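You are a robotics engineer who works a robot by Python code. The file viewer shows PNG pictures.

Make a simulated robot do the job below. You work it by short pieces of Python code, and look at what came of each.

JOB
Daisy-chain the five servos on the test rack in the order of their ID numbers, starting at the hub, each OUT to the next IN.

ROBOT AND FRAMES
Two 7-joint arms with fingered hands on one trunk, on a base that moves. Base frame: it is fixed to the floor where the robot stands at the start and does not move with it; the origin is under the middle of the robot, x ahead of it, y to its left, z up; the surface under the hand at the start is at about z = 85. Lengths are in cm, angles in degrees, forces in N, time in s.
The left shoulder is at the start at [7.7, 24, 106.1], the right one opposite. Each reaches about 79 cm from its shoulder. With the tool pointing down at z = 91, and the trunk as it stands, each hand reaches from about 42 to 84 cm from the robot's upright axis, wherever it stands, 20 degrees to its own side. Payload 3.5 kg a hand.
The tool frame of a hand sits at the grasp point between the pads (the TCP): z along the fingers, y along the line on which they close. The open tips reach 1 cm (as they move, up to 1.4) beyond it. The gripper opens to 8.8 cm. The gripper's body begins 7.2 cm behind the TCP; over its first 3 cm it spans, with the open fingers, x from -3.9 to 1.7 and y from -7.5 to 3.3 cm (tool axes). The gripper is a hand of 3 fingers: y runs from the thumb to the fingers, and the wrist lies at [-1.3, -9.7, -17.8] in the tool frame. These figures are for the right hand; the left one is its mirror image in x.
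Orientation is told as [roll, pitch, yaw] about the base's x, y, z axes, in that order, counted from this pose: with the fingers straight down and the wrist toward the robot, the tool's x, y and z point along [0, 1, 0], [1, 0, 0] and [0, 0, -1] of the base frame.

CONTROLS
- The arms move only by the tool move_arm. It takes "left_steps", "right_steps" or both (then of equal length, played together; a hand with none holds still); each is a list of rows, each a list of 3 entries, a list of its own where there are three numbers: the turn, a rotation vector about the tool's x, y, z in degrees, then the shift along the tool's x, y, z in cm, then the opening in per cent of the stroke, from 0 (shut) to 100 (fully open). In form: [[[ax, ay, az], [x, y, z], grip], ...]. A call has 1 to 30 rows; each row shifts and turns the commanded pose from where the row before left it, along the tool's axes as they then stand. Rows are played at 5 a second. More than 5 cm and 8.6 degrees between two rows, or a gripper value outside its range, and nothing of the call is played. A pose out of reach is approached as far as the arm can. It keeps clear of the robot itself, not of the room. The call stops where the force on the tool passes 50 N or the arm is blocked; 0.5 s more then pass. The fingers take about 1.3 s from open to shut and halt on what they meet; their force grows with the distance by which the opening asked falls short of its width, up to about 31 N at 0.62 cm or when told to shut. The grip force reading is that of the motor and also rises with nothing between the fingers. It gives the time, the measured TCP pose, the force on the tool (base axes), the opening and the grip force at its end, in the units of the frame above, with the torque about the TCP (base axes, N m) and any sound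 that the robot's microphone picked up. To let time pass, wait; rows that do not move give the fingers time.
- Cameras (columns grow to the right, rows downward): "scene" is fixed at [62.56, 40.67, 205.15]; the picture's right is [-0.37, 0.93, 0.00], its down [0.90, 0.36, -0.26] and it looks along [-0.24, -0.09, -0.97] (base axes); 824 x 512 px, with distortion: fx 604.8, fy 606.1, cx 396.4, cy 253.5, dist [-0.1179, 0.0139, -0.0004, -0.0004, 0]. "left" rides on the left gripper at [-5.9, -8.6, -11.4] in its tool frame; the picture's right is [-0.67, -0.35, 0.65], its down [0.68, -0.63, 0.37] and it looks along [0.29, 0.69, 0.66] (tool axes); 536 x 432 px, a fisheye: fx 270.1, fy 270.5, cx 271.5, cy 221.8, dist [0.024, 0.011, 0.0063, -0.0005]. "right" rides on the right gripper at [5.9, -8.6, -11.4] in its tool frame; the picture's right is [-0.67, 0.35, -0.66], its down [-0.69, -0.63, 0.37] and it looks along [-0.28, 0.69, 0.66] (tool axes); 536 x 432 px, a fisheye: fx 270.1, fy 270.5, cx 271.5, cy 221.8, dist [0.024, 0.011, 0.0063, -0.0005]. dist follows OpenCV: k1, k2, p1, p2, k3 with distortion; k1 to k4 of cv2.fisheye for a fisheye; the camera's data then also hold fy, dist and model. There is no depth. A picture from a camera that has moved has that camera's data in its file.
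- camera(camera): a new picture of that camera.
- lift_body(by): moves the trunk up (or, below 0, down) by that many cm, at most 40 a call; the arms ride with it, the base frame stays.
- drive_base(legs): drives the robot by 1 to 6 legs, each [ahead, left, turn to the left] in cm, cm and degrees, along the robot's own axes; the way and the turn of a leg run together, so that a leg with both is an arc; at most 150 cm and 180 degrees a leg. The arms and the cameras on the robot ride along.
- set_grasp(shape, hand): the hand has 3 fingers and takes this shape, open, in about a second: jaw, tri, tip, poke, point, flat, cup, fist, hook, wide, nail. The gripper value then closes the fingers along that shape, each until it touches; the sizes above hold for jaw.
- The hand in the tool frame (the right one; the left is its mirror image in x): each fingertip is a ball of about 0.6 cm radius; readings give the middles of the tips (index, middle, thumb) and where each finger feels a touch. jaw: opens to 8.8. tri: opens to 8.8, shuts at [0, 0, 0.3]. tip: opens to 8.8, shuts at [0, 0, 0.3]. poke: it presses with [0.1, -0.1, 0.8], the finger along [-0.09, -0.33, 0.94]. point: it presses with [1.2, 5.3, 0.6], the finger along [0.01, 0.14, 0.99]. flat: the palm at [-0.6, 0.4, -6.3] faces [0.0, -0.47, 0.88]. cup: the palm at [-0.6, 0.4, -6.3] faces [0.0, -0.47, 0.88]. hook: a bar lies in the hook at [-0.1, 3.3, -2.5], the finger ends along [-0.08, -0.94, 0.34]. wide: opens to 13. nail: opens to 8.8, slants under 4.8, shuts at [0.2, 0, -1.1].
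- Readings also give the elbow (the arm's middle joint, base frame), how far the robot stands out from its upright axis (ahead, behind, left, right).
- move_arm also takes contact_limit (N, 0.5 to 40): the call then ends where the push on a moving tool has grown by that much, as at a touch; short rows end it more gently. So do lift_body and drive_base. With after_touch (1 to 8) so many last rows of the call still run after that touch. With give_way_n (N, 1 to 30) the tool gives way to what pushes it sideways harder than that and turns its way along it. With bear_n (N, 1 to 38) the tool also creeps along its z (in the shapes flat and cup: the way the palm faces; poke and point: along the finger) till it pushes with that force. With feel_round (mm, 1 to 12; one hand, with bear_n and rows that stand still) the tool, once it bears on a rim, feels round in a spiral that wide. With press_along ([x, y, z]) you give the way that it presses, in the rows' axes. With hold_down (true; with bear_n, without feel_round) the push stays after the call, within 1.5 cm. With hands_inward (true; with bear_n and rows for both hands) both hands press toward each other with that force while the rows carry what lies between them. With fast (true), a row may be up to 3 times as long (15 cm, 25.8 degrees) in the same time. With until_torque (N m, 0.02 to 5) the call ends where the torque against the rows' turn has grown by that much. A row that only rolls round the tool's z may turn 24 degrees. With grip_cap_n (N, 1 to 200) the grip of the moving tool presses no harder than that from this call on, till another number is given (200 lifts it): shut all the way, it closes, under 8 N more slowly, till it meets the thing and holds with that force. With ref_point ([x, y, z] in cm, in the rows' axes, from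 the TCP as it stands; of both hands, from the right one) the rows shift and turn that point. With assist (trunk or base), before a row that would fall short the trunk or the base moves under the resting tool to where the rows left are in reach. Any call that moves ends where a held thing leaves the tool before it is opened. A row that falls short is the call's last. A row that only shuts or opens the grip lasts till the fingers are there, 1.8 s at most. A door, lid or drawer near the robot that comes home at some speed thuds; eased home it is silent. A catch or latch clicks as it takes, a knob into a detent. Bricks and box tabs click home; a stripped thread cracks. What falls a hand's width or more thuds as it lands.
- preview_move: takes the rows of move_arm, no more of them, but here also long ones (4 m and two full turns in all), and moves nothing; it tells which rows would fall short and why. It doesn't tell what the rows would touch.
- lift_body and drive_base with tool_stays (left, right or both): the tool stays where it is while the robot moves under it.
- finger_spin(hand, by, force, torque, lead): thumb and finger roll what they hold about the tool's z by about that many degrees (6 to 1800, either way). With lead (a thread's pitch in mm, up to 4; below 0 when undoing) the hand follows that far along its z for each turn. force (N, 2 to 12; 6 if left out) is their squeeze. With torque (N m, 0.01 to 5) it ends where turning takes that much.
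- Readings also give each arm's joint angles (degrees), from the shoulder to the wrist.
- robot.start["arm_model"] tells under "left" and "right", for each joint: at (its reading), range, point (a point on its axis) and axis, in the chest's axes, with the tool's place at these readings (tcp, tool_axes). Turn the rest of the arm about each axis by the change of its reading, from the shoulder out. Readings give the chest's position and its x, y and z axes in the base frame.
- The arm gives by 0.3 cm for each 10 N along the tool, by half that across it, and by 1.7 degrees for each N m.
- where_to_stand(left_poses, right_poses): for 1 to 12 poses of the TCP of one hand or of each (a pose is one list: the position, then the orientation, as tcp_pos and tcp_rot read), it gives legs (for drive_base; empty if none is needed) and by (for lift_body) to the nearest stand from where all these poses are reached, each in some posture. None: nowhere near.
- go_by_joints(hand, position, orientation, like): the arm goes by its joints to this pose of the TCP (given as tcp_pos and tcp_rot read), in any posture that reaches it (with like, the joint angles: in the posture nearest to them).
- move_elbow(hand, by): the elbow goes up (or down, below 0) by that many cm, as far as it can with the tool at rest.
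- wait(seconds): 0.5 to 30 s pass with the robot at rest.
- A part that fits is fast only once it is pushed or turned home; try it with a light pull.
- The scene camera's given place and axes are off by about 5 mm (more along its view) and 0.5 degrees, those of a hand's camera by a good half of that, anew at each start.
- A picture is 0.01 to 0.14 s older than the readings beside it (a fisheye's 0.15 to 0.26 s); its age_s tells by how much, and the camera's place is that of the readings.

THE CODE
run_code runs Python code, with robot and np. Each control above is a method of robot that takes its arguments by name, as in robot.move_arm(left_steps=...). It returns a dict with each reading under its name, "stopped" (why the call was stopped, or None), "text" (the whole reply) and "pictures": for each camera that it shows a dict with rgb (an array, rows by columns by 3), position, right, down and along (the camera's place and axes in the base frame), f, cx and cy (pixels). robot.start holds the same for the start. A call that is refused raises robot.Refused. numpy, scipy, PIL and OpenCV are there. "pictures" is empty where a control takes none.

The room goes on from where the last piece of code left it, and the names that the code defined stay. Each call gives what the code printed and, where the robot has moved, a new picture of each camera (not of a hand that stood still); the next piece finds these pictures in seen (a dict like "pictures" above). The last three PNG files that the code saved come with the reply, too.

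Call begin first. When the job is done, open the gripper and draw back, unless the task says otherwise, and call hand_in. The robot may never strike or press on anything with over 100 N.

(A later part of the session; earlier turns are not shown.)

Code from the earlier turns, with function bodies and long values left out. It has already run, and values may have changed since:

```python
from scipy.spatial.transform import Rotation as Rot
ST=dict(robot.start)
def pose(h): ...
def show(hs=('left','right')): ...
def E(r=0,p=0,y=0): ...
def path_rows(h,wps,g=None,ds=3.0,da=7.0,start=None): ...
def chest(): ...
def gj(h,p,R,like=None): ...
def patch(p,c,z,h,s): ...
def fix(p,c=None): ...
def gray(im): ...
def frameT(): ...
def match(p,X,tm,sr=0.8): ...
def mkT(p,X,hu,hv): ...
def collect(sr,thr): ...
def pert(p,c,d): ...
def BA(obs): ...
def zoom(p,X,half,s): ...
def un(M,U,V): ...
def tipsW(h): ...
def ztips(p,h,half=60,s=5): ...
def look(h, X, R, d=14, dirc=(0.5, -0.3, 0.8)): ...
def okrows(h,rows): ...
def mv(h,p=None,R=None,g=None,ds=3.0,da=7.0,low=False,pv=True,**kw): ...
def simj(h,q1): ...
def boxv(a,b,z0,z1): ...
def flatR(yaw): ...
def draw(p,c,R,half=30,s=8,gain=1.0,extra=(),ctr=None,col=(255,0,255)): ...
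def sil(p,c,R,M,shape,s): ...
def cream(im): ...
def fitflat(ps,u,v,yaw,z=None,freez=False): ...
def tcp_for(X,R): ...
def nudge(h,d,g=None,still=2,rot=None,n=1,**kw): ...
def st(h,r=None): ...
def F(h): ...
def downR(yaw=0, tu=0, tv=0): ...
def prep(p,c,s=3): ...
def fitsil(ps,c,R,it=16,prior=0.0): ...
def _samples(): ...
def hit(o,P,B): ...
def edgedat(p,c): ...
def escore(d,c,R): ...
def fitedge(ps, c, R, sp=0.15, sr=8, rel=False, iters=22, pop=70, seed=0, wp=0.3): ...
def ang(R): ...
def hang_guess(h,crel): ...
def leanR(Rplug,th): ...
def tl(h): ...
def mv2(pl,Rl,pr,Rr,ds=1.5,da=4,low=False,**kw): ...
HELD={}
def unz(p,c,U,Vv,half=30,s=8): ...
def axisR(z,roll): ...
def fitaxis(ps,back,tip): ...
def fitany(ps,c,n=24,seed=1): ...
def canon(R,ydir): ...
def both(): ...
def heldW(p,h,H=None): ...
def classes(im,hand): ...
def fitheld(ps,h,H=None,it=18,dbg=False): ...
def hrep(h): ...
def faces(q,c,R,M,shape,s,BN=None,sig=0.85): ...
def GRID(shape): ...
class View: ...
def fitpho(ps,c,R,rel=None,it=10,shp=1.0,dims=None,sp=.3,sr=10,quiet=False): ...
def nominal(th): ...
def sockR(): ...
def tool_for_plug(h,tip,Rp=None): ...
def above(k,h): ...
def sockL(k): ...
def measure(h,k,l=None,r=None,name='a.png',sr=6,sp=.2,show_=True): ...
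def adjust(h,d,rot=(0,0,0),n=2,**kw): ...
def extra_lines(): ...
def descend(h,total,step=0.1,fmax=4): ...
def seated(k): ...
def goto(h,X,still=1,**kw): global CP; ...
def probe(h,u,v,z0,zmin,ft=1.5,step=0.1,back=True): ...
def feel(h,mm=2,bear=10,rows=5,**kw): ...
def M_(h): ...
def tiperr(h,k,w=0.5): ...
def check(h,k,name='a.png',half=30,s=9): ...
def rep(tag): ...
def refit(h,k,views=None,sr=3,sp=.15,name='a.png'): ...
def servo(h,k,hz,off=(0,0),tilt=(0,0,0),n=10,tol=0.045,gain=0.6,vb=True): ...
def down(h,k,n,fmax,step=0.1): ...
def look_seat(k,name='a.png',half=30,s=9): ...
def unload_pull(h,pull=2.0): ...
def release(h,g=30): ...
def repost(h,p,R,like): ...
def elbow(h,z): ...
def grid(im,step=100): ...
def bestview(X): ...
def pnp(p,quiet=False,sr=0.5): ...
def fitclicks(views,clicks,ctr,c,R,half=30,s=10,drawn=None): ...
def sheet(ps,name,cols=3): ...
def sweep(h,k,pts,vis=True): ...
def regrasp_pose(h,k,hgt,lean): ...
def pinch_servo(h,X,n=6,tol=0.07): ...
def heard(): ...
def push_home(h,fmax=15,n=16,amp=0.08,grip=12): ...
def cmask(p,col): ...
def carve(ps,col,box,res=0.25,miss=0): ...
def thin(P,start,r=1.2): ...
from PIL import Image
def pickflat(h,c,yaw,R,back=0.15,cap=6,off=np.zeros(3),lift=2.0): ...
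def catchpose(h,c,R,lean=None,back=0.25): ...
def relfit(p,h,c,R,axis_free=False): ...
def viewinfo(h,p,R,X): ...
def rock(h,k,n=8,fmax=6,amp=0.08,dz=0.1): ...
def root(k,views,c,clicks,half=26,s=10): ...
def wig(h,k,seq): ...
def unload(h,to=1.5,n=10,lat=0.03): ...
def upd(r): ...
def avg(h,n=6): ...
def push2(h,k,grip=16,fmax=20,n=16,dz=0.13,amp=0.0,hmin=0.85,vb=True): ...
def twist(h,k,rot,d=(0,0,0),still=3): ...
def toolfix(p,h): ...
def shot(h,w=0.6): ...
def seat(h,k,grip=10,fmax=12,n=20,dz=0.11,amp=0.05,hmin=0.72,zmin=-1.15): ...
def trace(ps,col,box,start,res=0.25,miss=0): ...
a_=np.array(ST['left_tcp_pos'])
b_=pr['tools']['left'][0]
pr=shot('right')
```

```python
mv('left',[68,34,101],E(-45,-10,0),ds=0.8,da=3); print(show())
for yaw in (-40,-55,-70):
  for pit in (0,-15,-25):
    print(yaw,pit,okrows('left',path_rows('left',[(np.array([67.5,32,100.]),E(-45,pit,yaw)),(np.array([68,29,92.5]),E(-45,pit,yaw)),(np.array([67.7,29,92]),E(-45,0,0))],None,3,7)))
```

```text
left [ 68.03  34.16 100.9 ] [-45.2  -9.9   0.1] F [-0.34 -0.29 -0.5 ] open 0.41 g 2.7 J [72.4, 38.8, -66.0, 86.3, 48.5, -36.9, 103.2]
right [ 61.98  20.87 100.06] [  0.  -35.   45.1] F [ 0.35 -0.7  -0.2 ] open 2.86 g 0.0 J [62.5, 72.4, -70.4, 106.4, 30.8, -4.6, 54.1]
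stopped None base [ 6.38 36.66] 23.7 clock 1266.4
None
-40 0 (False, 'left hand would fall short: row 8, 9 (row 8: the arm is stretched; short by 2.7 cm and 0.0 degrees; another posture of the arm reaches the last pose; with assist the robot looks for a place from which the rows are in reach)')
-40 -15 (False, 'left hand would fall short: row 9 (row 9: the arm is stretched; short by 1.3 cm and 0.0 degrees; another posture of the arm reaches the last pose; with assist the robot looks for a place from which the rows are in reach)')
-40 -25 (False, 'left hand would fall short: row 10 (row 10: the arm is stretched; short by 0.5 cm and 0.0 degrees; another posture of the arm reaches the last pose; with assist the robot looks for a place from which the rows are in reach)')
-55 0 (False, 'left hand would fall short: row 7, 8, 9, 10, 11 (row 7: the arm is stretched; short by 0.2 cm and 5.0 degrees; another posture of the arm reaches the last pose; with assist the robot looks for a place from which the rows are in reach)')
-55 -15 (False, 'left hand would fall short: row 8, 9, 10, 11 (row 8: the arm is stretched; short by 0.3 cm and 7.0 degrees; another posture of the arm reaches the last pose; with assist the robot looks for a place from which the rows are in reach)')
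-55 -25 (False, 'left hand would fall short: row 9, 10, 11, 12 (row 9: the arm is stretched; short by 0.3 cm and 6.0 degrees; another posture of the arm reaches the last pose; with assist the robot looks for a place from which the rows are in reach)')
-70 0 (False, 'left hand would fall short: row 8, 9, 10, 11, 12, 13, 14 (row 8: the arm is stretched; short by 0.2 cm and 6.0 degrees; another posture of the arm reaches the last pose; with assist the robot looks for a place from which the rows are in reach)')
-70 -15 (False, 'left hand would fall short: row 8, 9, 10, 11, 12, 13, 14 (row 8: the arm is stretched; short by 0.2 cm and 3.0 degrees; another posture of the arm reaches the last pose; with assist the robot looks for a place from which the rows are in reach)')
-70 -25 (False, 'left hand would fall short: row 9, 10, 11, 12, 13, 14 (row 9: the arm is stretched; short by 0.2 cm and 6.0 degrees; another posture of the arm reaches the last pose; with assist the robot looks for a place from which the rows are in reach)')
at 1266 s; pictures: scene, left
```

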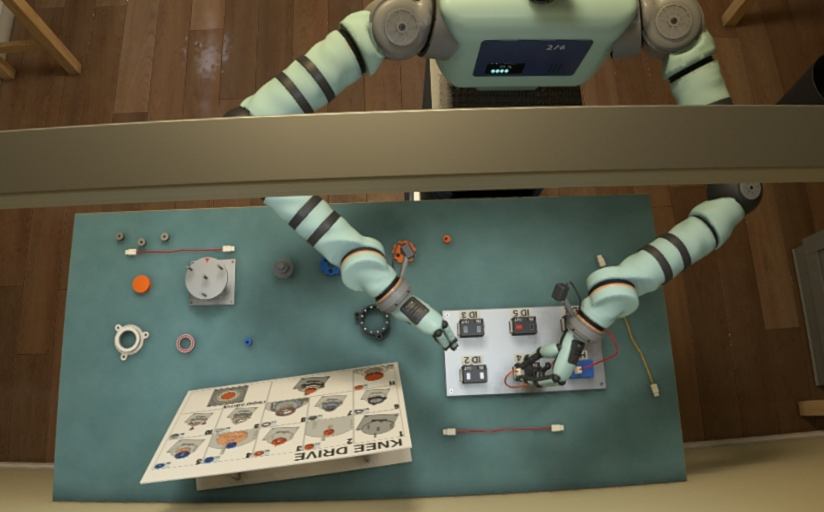

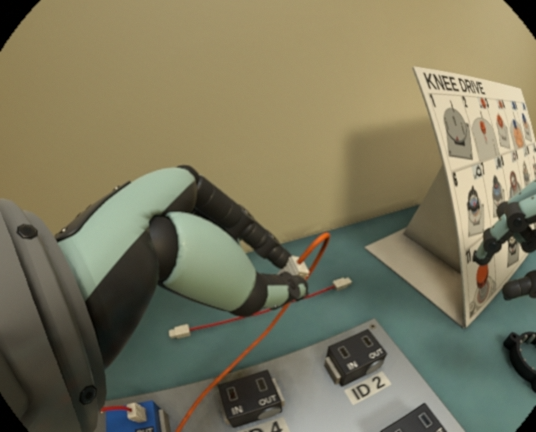

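```python
mv('right',[57,18,100],E(0,-30,35))
r=upd(robot.drive_base(legs=[[0,-10,0]],tool_stays='both')); print(r['text'][:300]); print(show())
pl=pnp(shot('left')); pr=pnp(shot('right',0))
for yaw in (-40,-55,-70):
  for pit in (0,-15):
    print(yaw,pit,okrows('left',path_rows('left',[(np.array([67.5,32,100.]),E(-45,pit,yaw)),(np.array([68,29,92.5]),E(-45,pit,yaw)),(np.array([67.7,29,92]),E(-45,0,0))],None,3,7)))
```

```text
clock: 1270.5
left_tcp_pos: [48.68, 58.27, 100.92]
left_tcp_rot: [-45.0, -9.8, 23.7]
left_force: [0.5, 0.3, -0.3]
left_moment: [0.0, -0.01, -0.03]
left_opening: 0.41
left_gripper_force: 3.4
left_shape: tip
left_fingertips: [[-0.13, 0.93, 0.42], [0.74, -0.33, -4.48], [0.02, -1.08, 0.3]]
left_touch: [
left [ 67.94  33.91 100.92] [-45.   -9.8   0.1] F [ 0.58  0.07 -0.3 ] open 0.41 g 3.4 J [71.3, 54.3, -70.4, 91.4, 57.2, -25.0, 92.4]
right [57.03 17.78 99.87] [  0.2 -30.2  34.7] F [0.42 0.47 0.6 ] open 2.86 g 0.0 J [55.0, 61.1, -58.9, 122.9, 29.9, -47.7, 75.3]
stopped None base [ 5.98 26.49] 23.7 clock 1270.5
None
pnp left ['i2', 'o2', 'i4', 'o4', 'L2', 'Ti2', 'To2', 'Ti4', 'To4'] [-0.08  0.07 -0.01  0.02  0.03 -0.02] rms 0.05
pnp right ['i2', 'o2', 'i3', 'o3', 'i5', 'L2', 'L3', 'Ti2', 'To2', 'Ti3', 'To3', 'To4', 'Ti5', 'To5'] [-0.12 -0.14  0.06  0.03  0.02  0.02] rms 0.07
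-40 0 (False, 'left hand would fall short: row 9 (row 9: the arm is stretched; short by 1.6 cm and 0.0 degrees; another posture of the arm reaches the last pose; with assist the robot looks for a place from which the rows are in reach)')
-40 -15 (True, 'every row is in reach')
-55 0 (False, 'left hand would fall short: row 8, 9, 10, 11 (row 8: the arm is stretched; short by 0.3 cm and 7.0 degrees; another posture of the arm reaches the last pose; with assist the robot looks for a place from which the rows are in reach)')
-55 -15 (False, 'left hand would fall short: row 8, 9, 10, 11 (row 8: the arm is stretched; short by 0.2 cm and 5.0 degrees; another posture of the arm reaches the last pose; with assist the robot looks for a place from which the rows are in reach)')
-70 0 (False, 'left hand would fall short: row 8, 9, 10, 11, 12, 13, 14 (row 8: the arm is stretched; short by 0.1 cm and 3.0 degrees; another posture of the arm reaches the last pose; with assist the robot looks for a place from which the rows are in reach)')
-70 -15 (False, 'left hand would fall short: row 9, 10, 11, 12, 13, 14 (row 9: the arm is stretched; short by 0.2 cm and 6.0 degrees; another posture of the arm reaches the last pose; with assist the robot looks for a place from which the rows are in reach)')
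at 1271 s; pictures: scene, right
```

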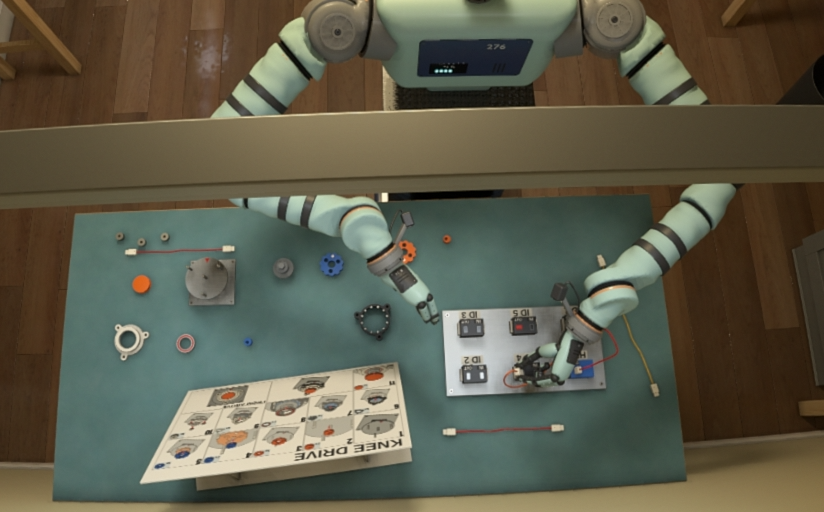

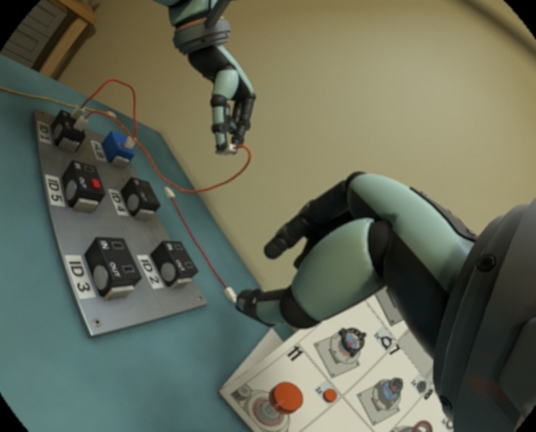

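```python
way=[([67,34,100],E(-15,-12,-65)),([68,31,94.5],E(-15,-12,-65)),([68,30,93],E(-45,-5,-20))]
print(okrows('left',path_rows('left',[(np.array(a,float),b) for a,b in way],None,3,7)))
mv('left',*way[0],ds=1,da=3.5); pr=shot('right'); st('left'); print(show())
```

```text
(True, 'every row is in reach')
[66.99 33.97 99.93] [-14.9 -12.1 -65. ] F [ 0.42  0.47 -0.8 ] open 0.53 g 3.0 tips [-0.13  0.93  0.42  0.02 -1.08  0.3 ] []
left [66.99 33.97 99.93] [-14.9 -12.1 -65. ] F [ 0.42  0.47 -0.8 ] open 0.53 g 3.0 J [75.6, 37.5, -56.0, 54.7, 137.9, -73.0, -22.8]
right [57.03 17.79 99.88] [  0.2 -30.2  34.7] F [ 0.18  0.9  -0.2 ] open 2.86 g 0.1 J [55.0, 61.1, -58.9, 123.0, 29.9, -47.7, 75.4]
stopped None base [ 5.97 26.51] 23.7 clock 1276.4
None
at 1276 s; pictures: scene, left
```

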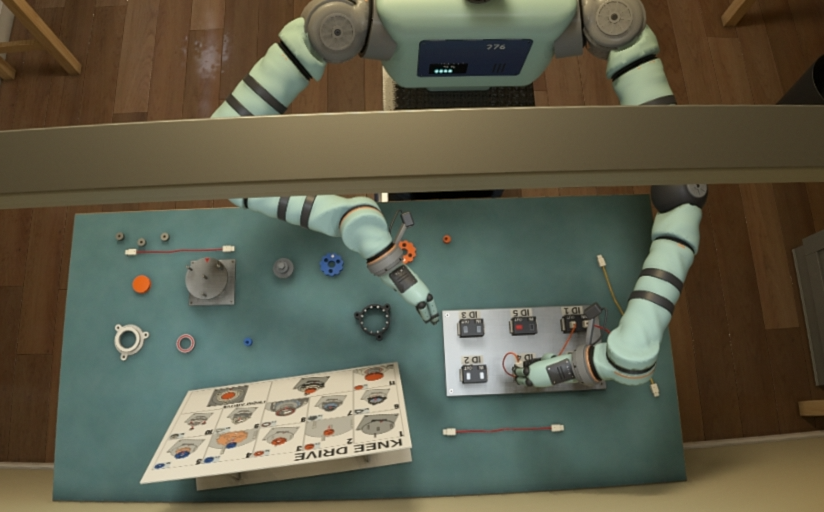

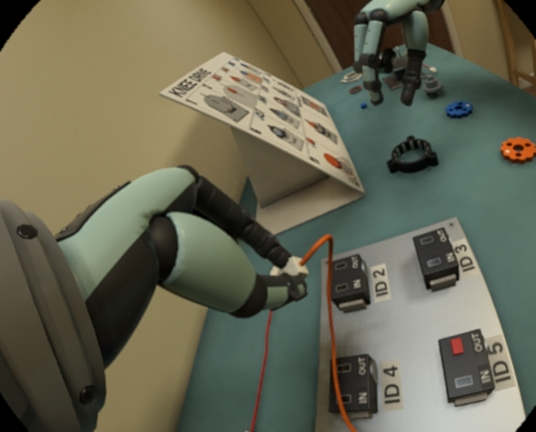

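```python
def cable(ps,col,box,start,res=0.25,miss=0,r=1.2):
    P_=carve(ps,col,box,res,miss); print(len(P_))
    try: C_=np.array(thin(P_,start,r)); print(np.round(C_,1).tolist()); return C_
    except Exception as e: print(e); return P_
pl=pnp(shot('left'),True); pr=pnp(shot('right',0),True)
C1=cable([pl,pr],'orange',((56,74),(22,50),(88,106)),pose('left')[0]+[0,0,1])
Image.fromarray(pr['rgb']).resize((1340,1080),Image.LANCZOS).save('b.png')
```

```text
380
[[65.7, 33.5, 99.9], [65.2, 32.7, 99.5], [64.7, 32.0, 99.1], [65.2, 31.7, 97.7], [65.6, 31.5, 96.7], [66.1, 31.6, 95.6], [66.6, 31.9, 94.7]]
at 1277 s; pictures: scene, b.png
```

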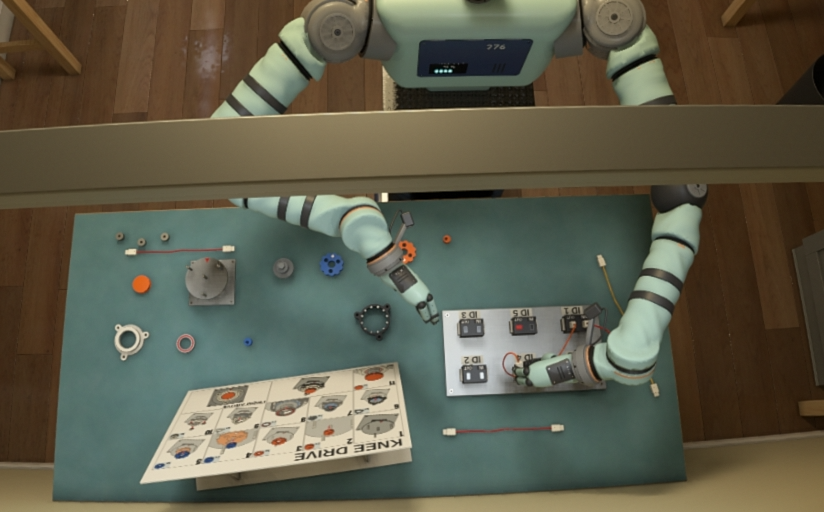

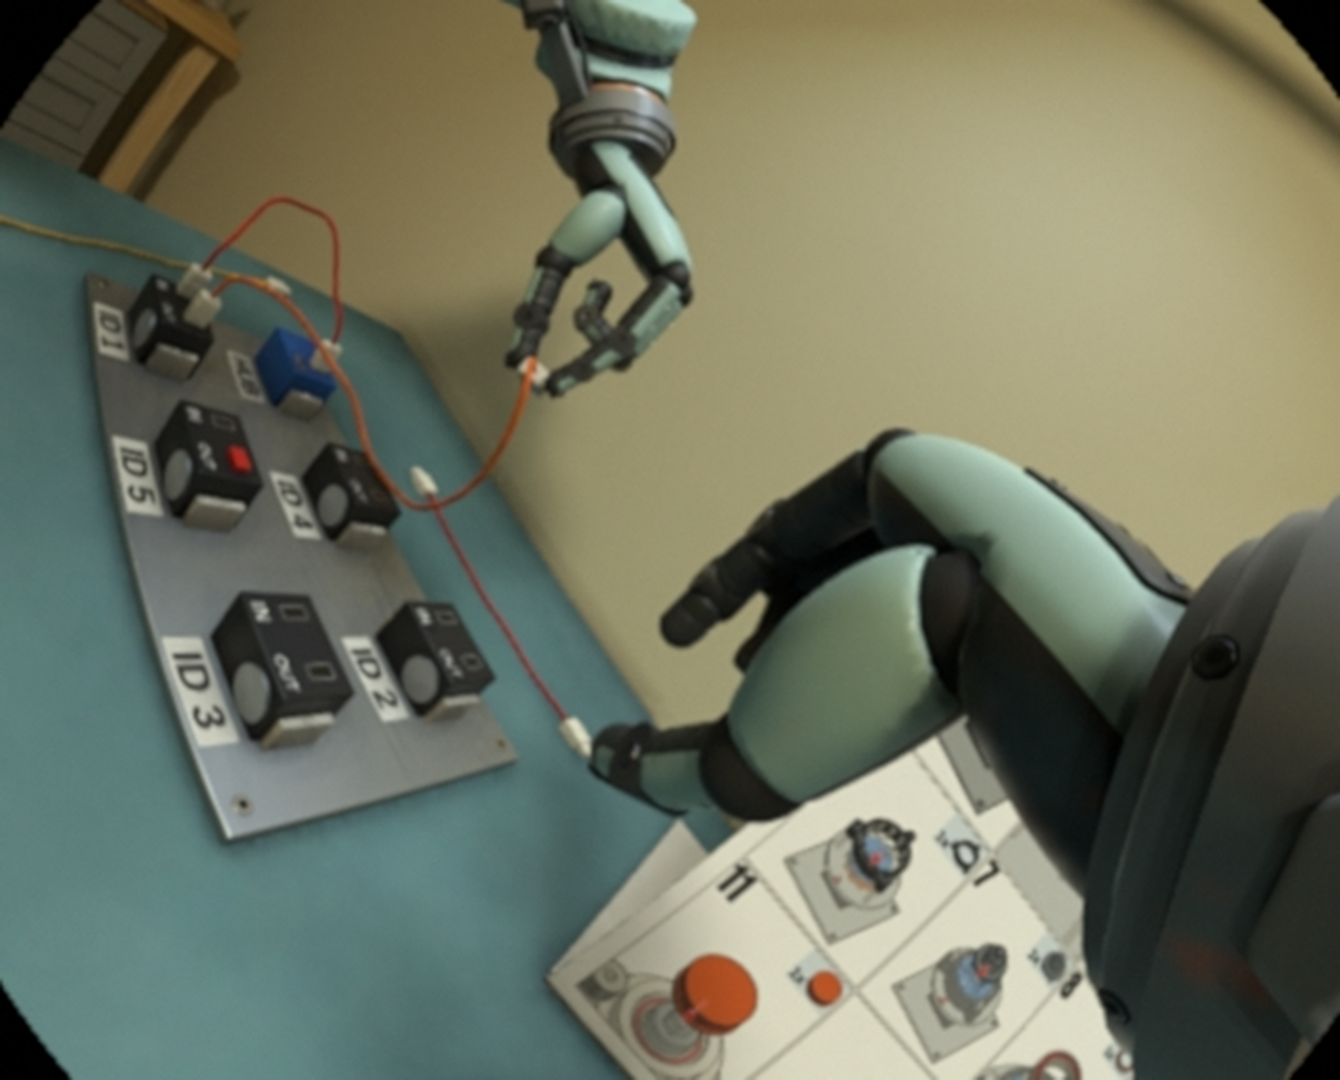

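```python
print(okrows('left',path_rows('left',[(np.array([70.5,30,96.]),E(-10,-15,-65)),(np.array([70.5,28.5,92.5]),E(-10,-15,-65))],None,3,7)))
mv('left',[70.5,30,96],E(-10,-15,-65),ds=0.8,da=3); st('left')
pl=pnp(shot('left'),True); pr=pnp(shot('right',0),True)
C1=cable([pl,pr],'orange',((56,76),(22,50),(87,106)),pose('left')[0]+[-1,0,0.5],r=1.4)
Image.fromarray(pr['rgb']).resize((1340,1080),Image.LANCZOS).save('b.png')
```

```text
(True, 'every row is in reach')
[70.49 29.89 95.98] [-10.2 -14.4 -64.7] F [ 0.53 -0.78  1.4 ] open 0.53 g 3.3 tips [-0.13  0.93  0.42  0.02 -1.08  0.3 ] ['left_touch: [[-0.12, 0.45, 0.37], -, [0.01, -0.67, 0.27]]']
144
[[69.0, 28.8, 95.4], [68.6, 28.1, 94.7], [67.8, 28.6, 95.8], [70.2, 29.0, 94.8]]
at 1280 s; pictures: scene, left, b.png
```

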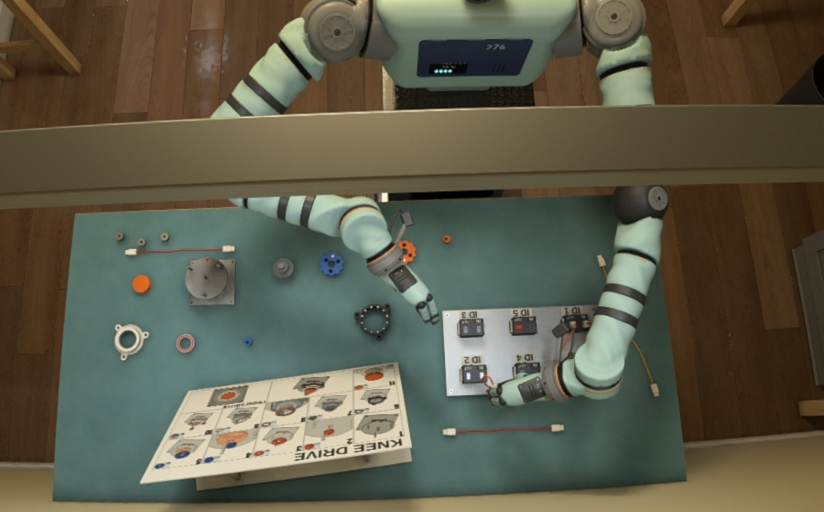

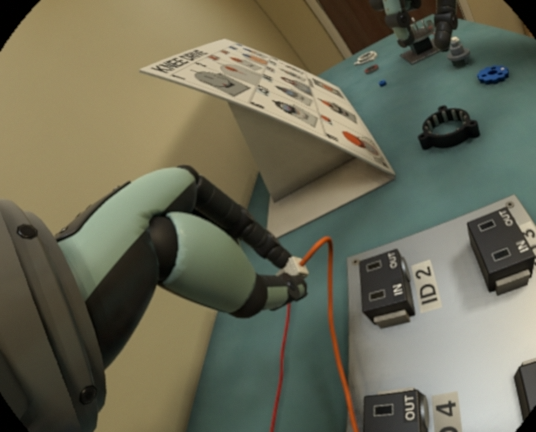

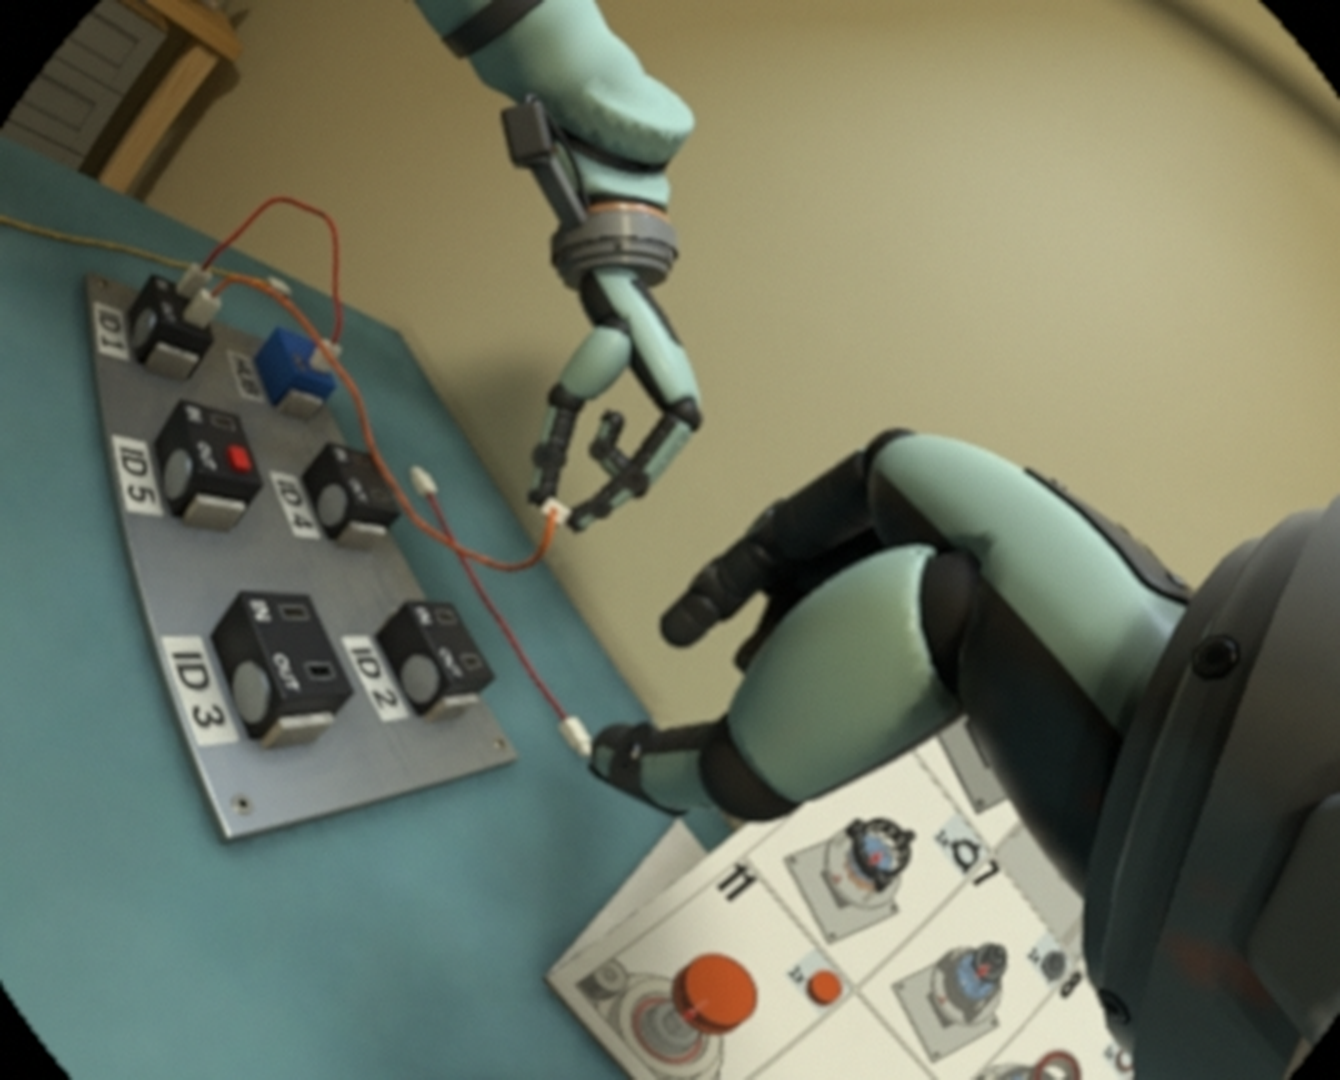

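```python
mv('right',[64,22,98],E(0,-35,50)); pr2=pnp(avg('right',3),True); pl=pnp(avg('left',3),True)
t,Q=toolfix(pl,'left'); c,R=t+Q@HELD['left'][0],Q@HELD['left'][1]; hrep('left')
sheet([draw(p,c,R,gain=1.4,half=26,s=10) for p in (pr,pr2,pl)]+[draw(p,c,None,gain=1.4,half=26,s=10) for p in (pr,pr2,pl)],'b.png',3)
```

```text
left c [ 0.03 -0.08  0.6 ] nose [0.71 0.   0.71] wide [0. 1. 0.] tip [ 1.14 -0.08  1.71] tool rpy for plug down [-45.   0.   0.]
at 1283 s; pictures: scene, right, b.png
```

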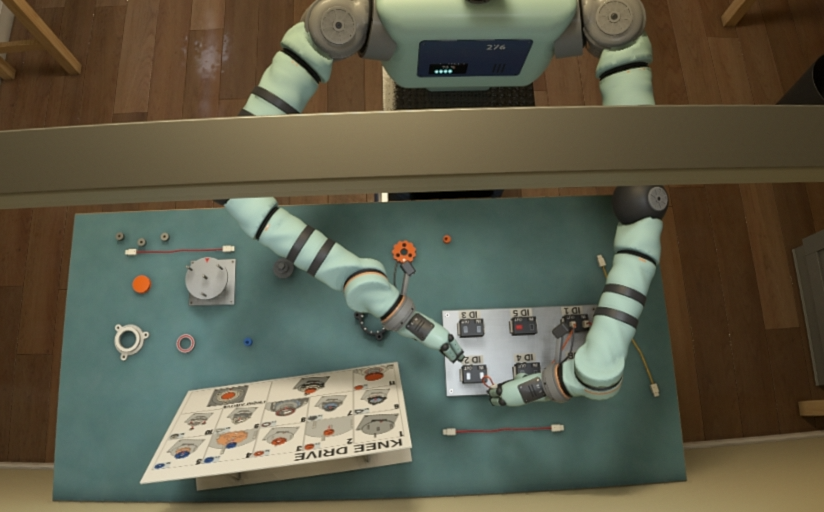

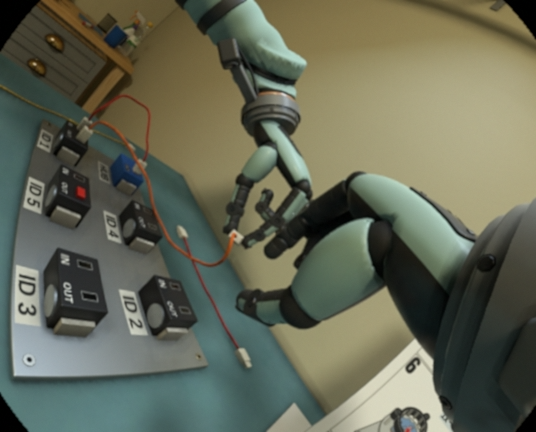

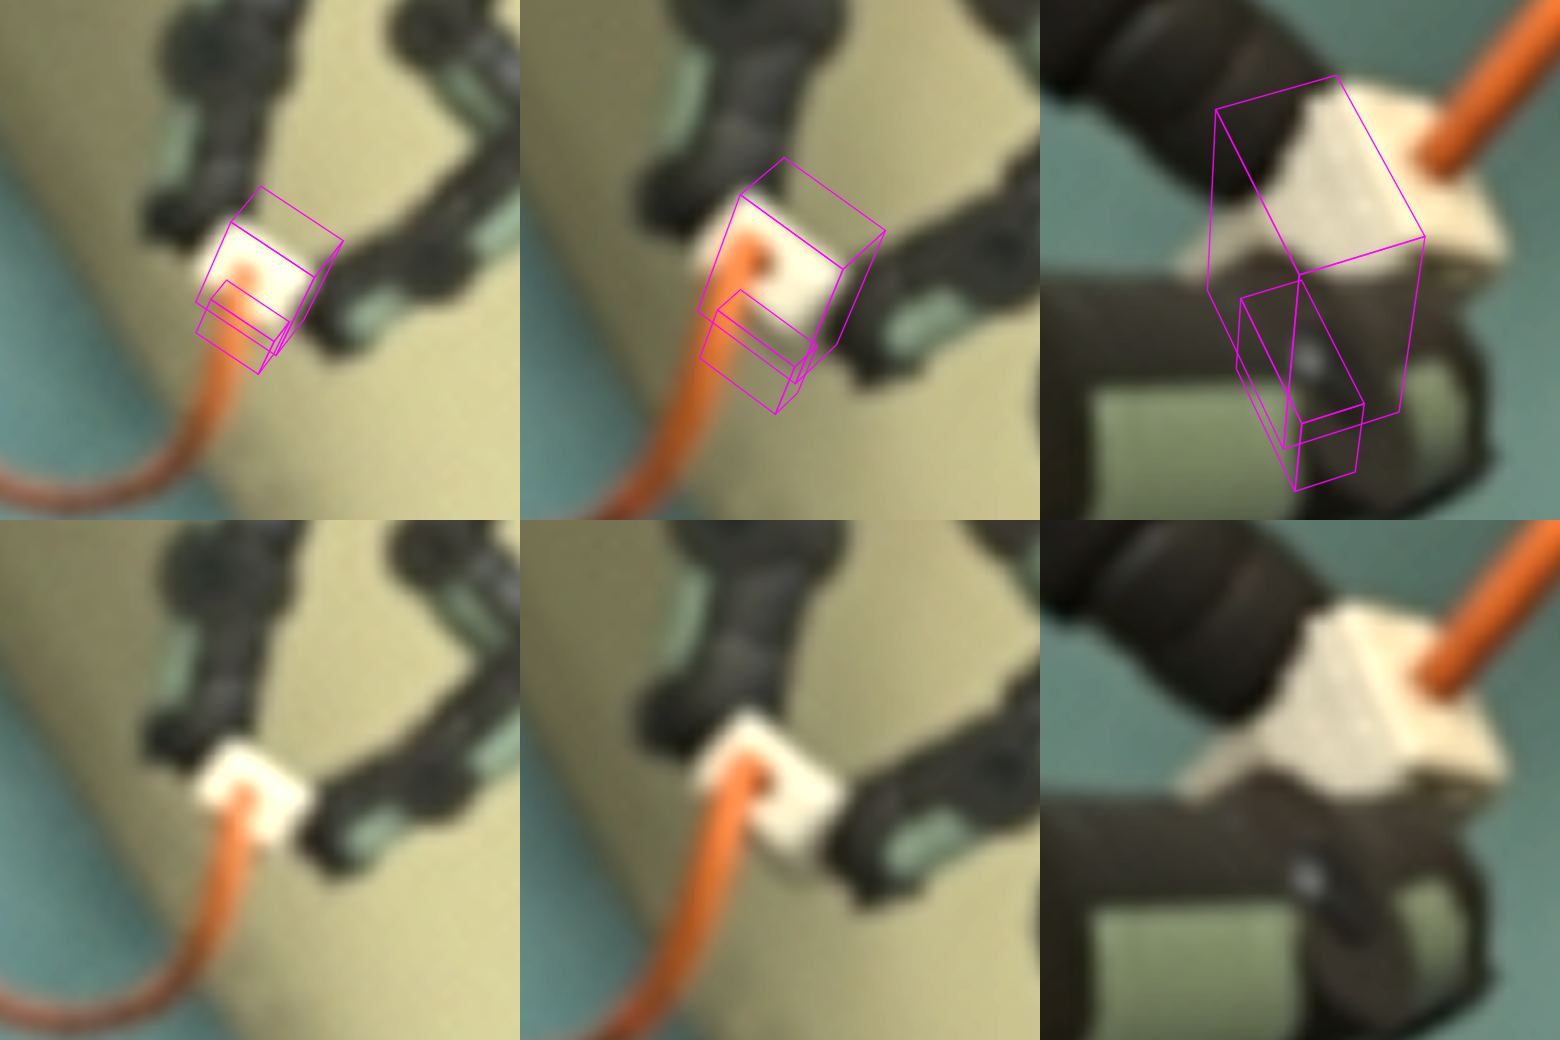

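```python
mv('right',[54,12,103],E(0,-25,40)); mv('right',[48,4,102],E(0,-25,60)); print(show())
way=[([68,32,102],E(-10,-10,-45)),([58,30,103],E(-5,-5,-30)),([50,28,101],E(0,0,-25)),([47,24,94],E(0,0,-20))]
print(okrows('left',path_rows('left',[(np.array(a,float),b) for a,b in way],None,3,7)))
for a,b in way[:3]: mv('left',a,b,ds=1.2,da=3.5)
st('left'); pr=shot('right'); print(show())
Image.fromarray(pr['rgb']).resize((1340,1080),Image.LANCZOS).save('b.png')
```

```text
left [70.59 29.96 96.08] [-10.1 -14.4 -64.7] F [ 0.54 -0.02 -0.6 ] open 0.53 g 2.8 J [77.2, 25.0, -55.5, 36.9, 135.0, -67.5, -36.0]
right [ 47.83   4.05 102.31] [  0.1 -25.   59.5] F [-0.23  0.21  0.7 ] open 2.85 g 0.0 J [123.7, 93.0, -145.9, 124.3, 29.2, 21.8, 43.1]
stopped None base [ 5.97 26.5 ] 23.7 clock 1286.4
None
(True, 'every row is in reach')
[ 49.85  28.07 101.  ] [ -0.1  -0.7 -25.4] F [-0.09  0.04 -0.1 ] open 0.56 g 3.1 tips [-0.09  0.97  0.4   0.   -1.31  0.28] ['left_touch: [[-0.15, 0.55, 0.43], -, [-0.02, -0.68, 0.31]]']
left [ 49.84  28.06 101.  ] [ -0.1  -0.7 -25.4] F [ 0.05 -0.13 -0.4 ] open 0.56 g 3.0 J [102.9, 48.5, -91.8, 122.4, 75.8, -72.3, 104.2]
right [ 47.84   4.07 102.31] [  0.1 -25.   59.5] F [-0.14  0.17 -0.2 ] open 2.85 g 0.0 J [126.0, 93.8, -147.0, 124.7, 26.6, 21.6, 46.2]
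stopped None base [ 5.97 26.51] 23.7 clock 1293.0
None
at 1293 s; pictures: scene, right, left, b.png
```

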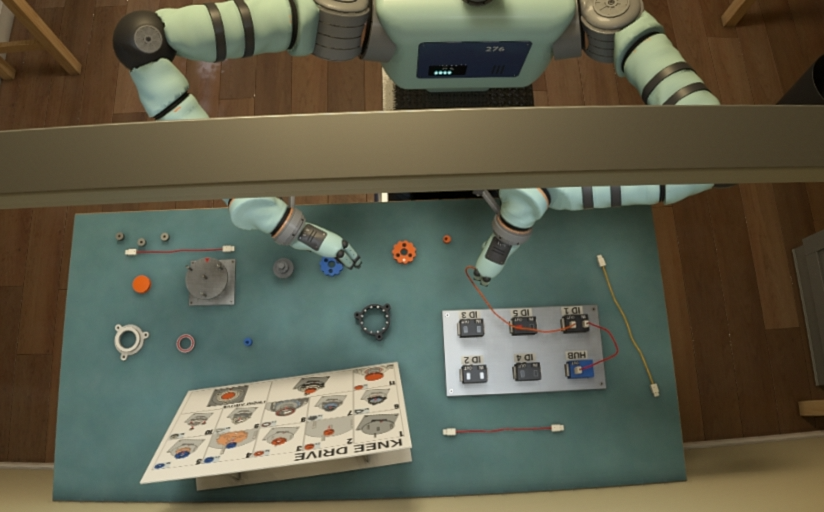

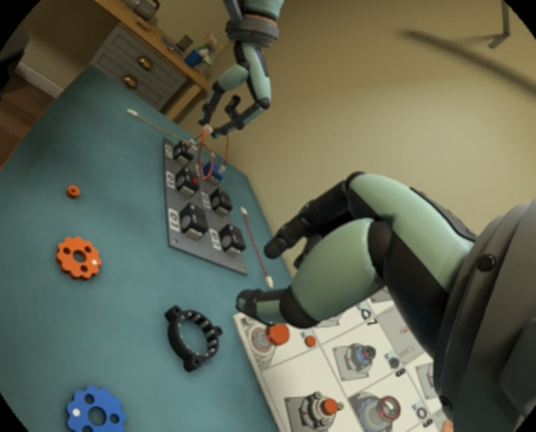

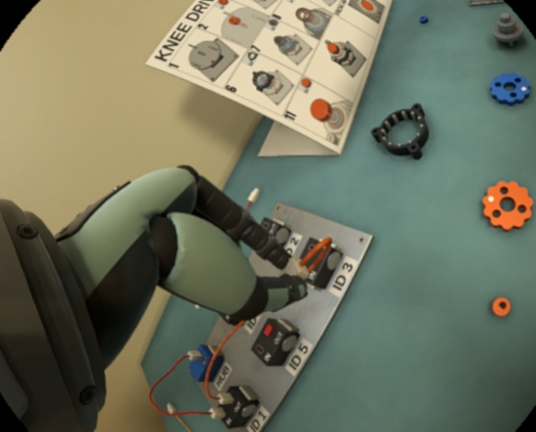

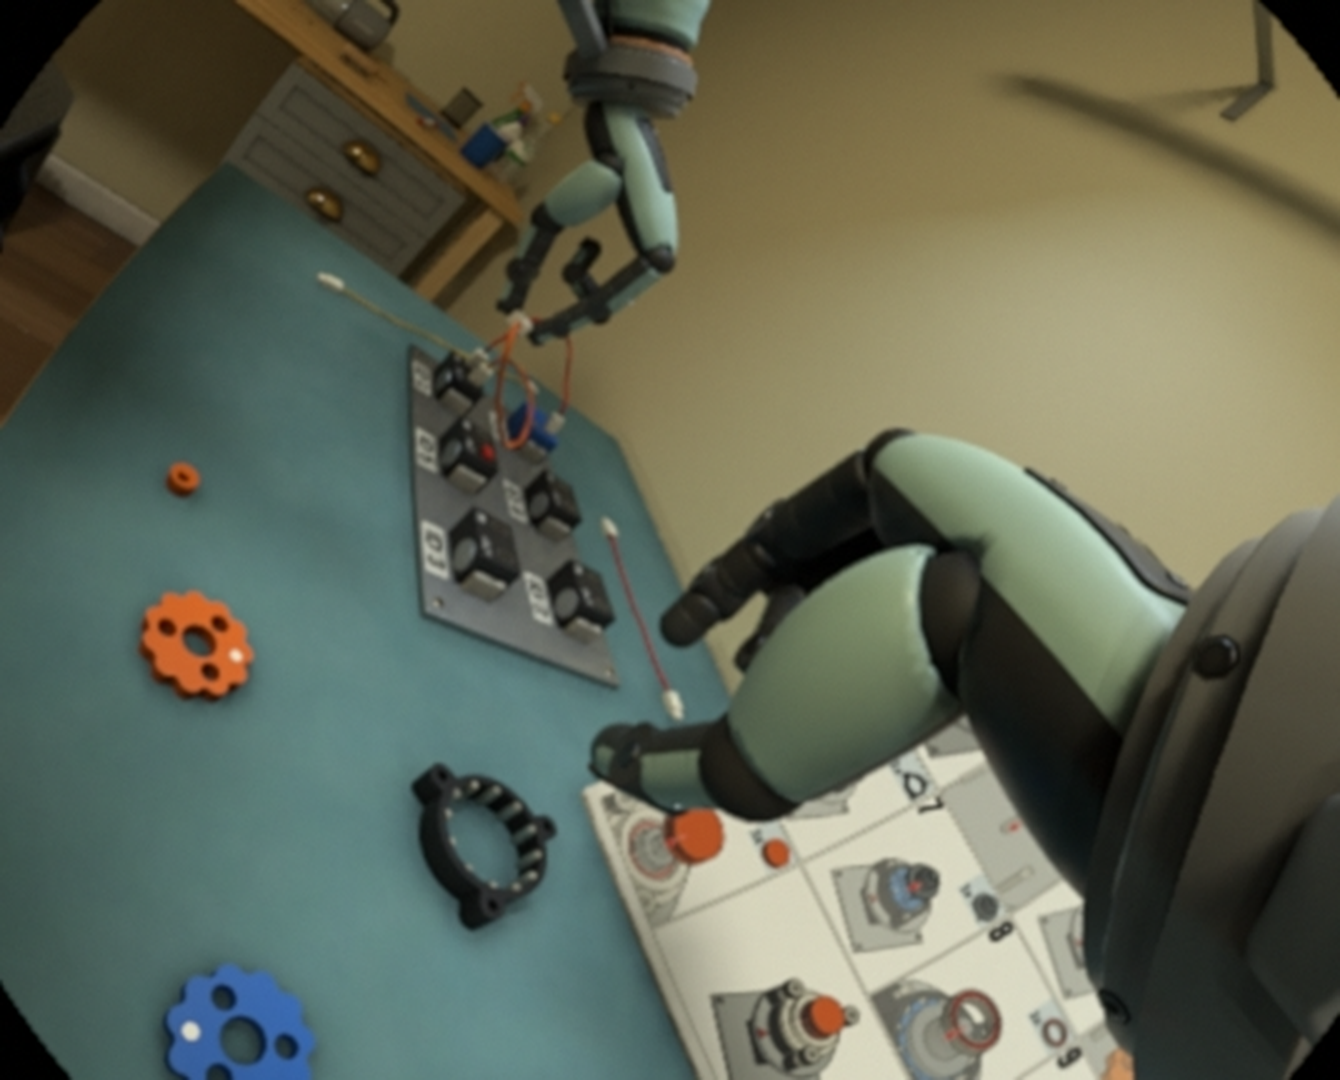

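```python
elbow('right',112)
mv('right',[50,2,97],E(0,-30,45)); print(show())
ims=[]
for w in ([49.5,24,98],[49.5,21.5,97],[49.5,19.8,96]):
    mv('left',w,E(0,0,-18),ds=0.6,da=3); nudge('left',[0,0,0],still=3); st('left')
    pl=shot('left',0.3); pr=shot('right',0); t,Q=pl['tools']['left']
    ims+= [draw(pl,t,None,half=60,s=4,gain=1.3),draw(pr,t,None,half=60,s=4,gain=1.3)]
sheet(ims[0::2]+ims[1::2],'b.png',3)
```

```text
right elbow [ 17.86 -26.8  122.24] [36.1, 96.4, -42.7, 125.0, -47.2, 24.2, 116.7] None
left [ 49.87  28.09 101.  ] [ -0.2  -0.7 -25.4] F [ 0.44  0.25 -0.2 ] open 0.56 g 3.4 J [102.7, 48.4, -91.9, 122.4, 75.5, -72.3, 104.3]
right [49.99  1.94 96.83] [  0.  -30.   44.8] F [-0.1   0.26 -0.1 ] open 2.85 g 0.2 J [26.6, 92.1, -44.9, 124.5, -42.9, 1.7, 119.0]
stopped None base [ 5.97 26.51] 23.7 clock 1296.2
None
[49.6  24.03 97.86] [  0.2   0.4 -17.9] F [-0.2  -0.19 -0.05] open 0.56 g 2.9 tips [-0.09  0.97  0.4   0.   -1.31  0.28] ['left_touch: [[-0.15, 0.48, 0.46], -, [-0.02, -0.69, 0.33]]']
Traceback (most recent call last):
  File "code189", line 6, in <module>
    pl=shot('left',0.3); pr=shot('right',0); t,Q=pl['tools']['left']
  File "code171", line 4, in shot
    if w: upd(robot.wait(seconds=w))
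              ~~~~~~~~~~^^^^^^^^^^^
Refused: 0.3 is not a number from 0.5 to 30
at 1299 s; pictures: scene, right, left
```

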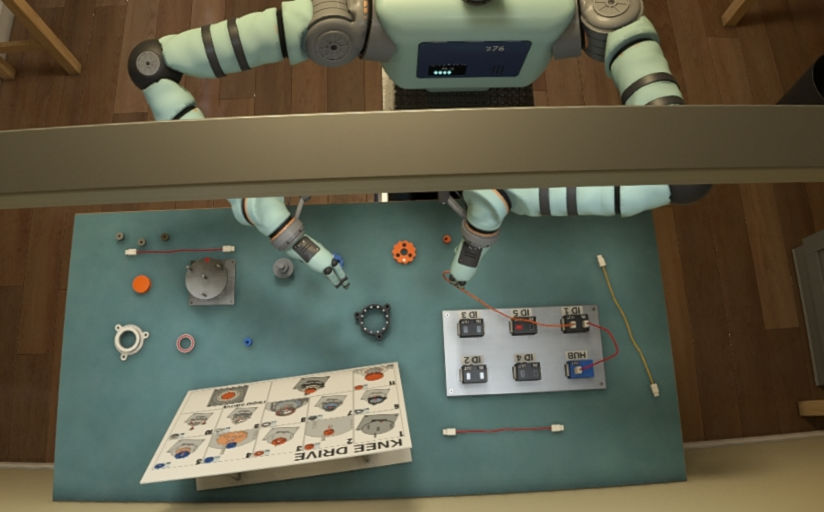

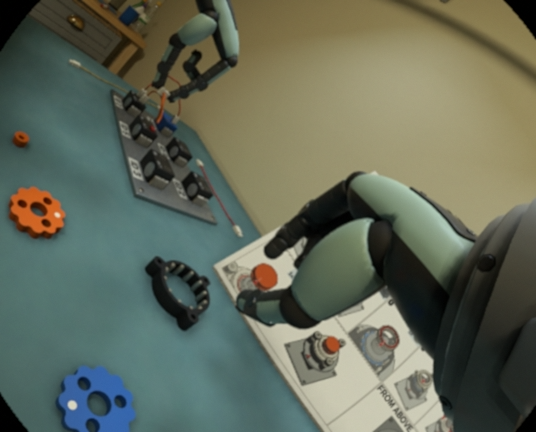

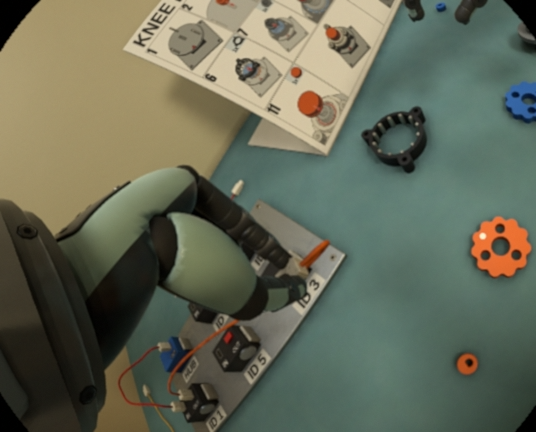

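```python
ims=[]
for w in ([49.5,22.3,97.3],[49.5,20.8,96.8],[49.5,19.5,96.3]):
    mv('left',w,E(0,0,-18),ds=0.5,da=3); nudge('left',[0,0,0],still=4); st('left'); f=F('left')
    pl=shot('left',0); pr=shot('right',0); t,Q=pl['tools']['left']
    ims+= [draw(pl,t,None,half=50,s=5,gain=1.3),draw(pr,t,None,half=50,s=5,gain=1.3)]
    if np.linalg.norm(f)>0.9: break
sheet(ims[0::2]+ims[1::2],'b.png',len(ims)//2)
```

```text
[49.42 22.15 97.24] [ -0.1  -0.1 -17.9] F [ 0.05  0.2  -0.08] open 0.41 g 3.0 tips [-0.09  0.97  0.4   0.1  -1.22  0.22] ['left_touch: [[-0.04, 0.47, 0.33], -, [0.12, -0.8, 0.35]]']
[49.71 20.89 96.98] [ -0.1  -0.1 -17.9] F [-0.03  0.32  0.01] open 0.5 g 3.1 tips [-0.09  0.97  0.4  -0.02 -1.29  0.31] ['left_touch: [[-0.03, 0.47, 0.37], -, [-0.06, -0.66, 0.25]]']
[49.35 19.52 96.28] [  0.    0.  -17.9] F [ 0.22  0.48 -0.07] open 0.5 g 3.3 tips [-0.09  0.97  0.4  -0.02 -1.29  0.31] ['left_touch: [[-0.02, 0.58, 0.37], -, [0.03, -0.72, 0.32]]']
at 1307 s; pictures: scene, left, b.png
```

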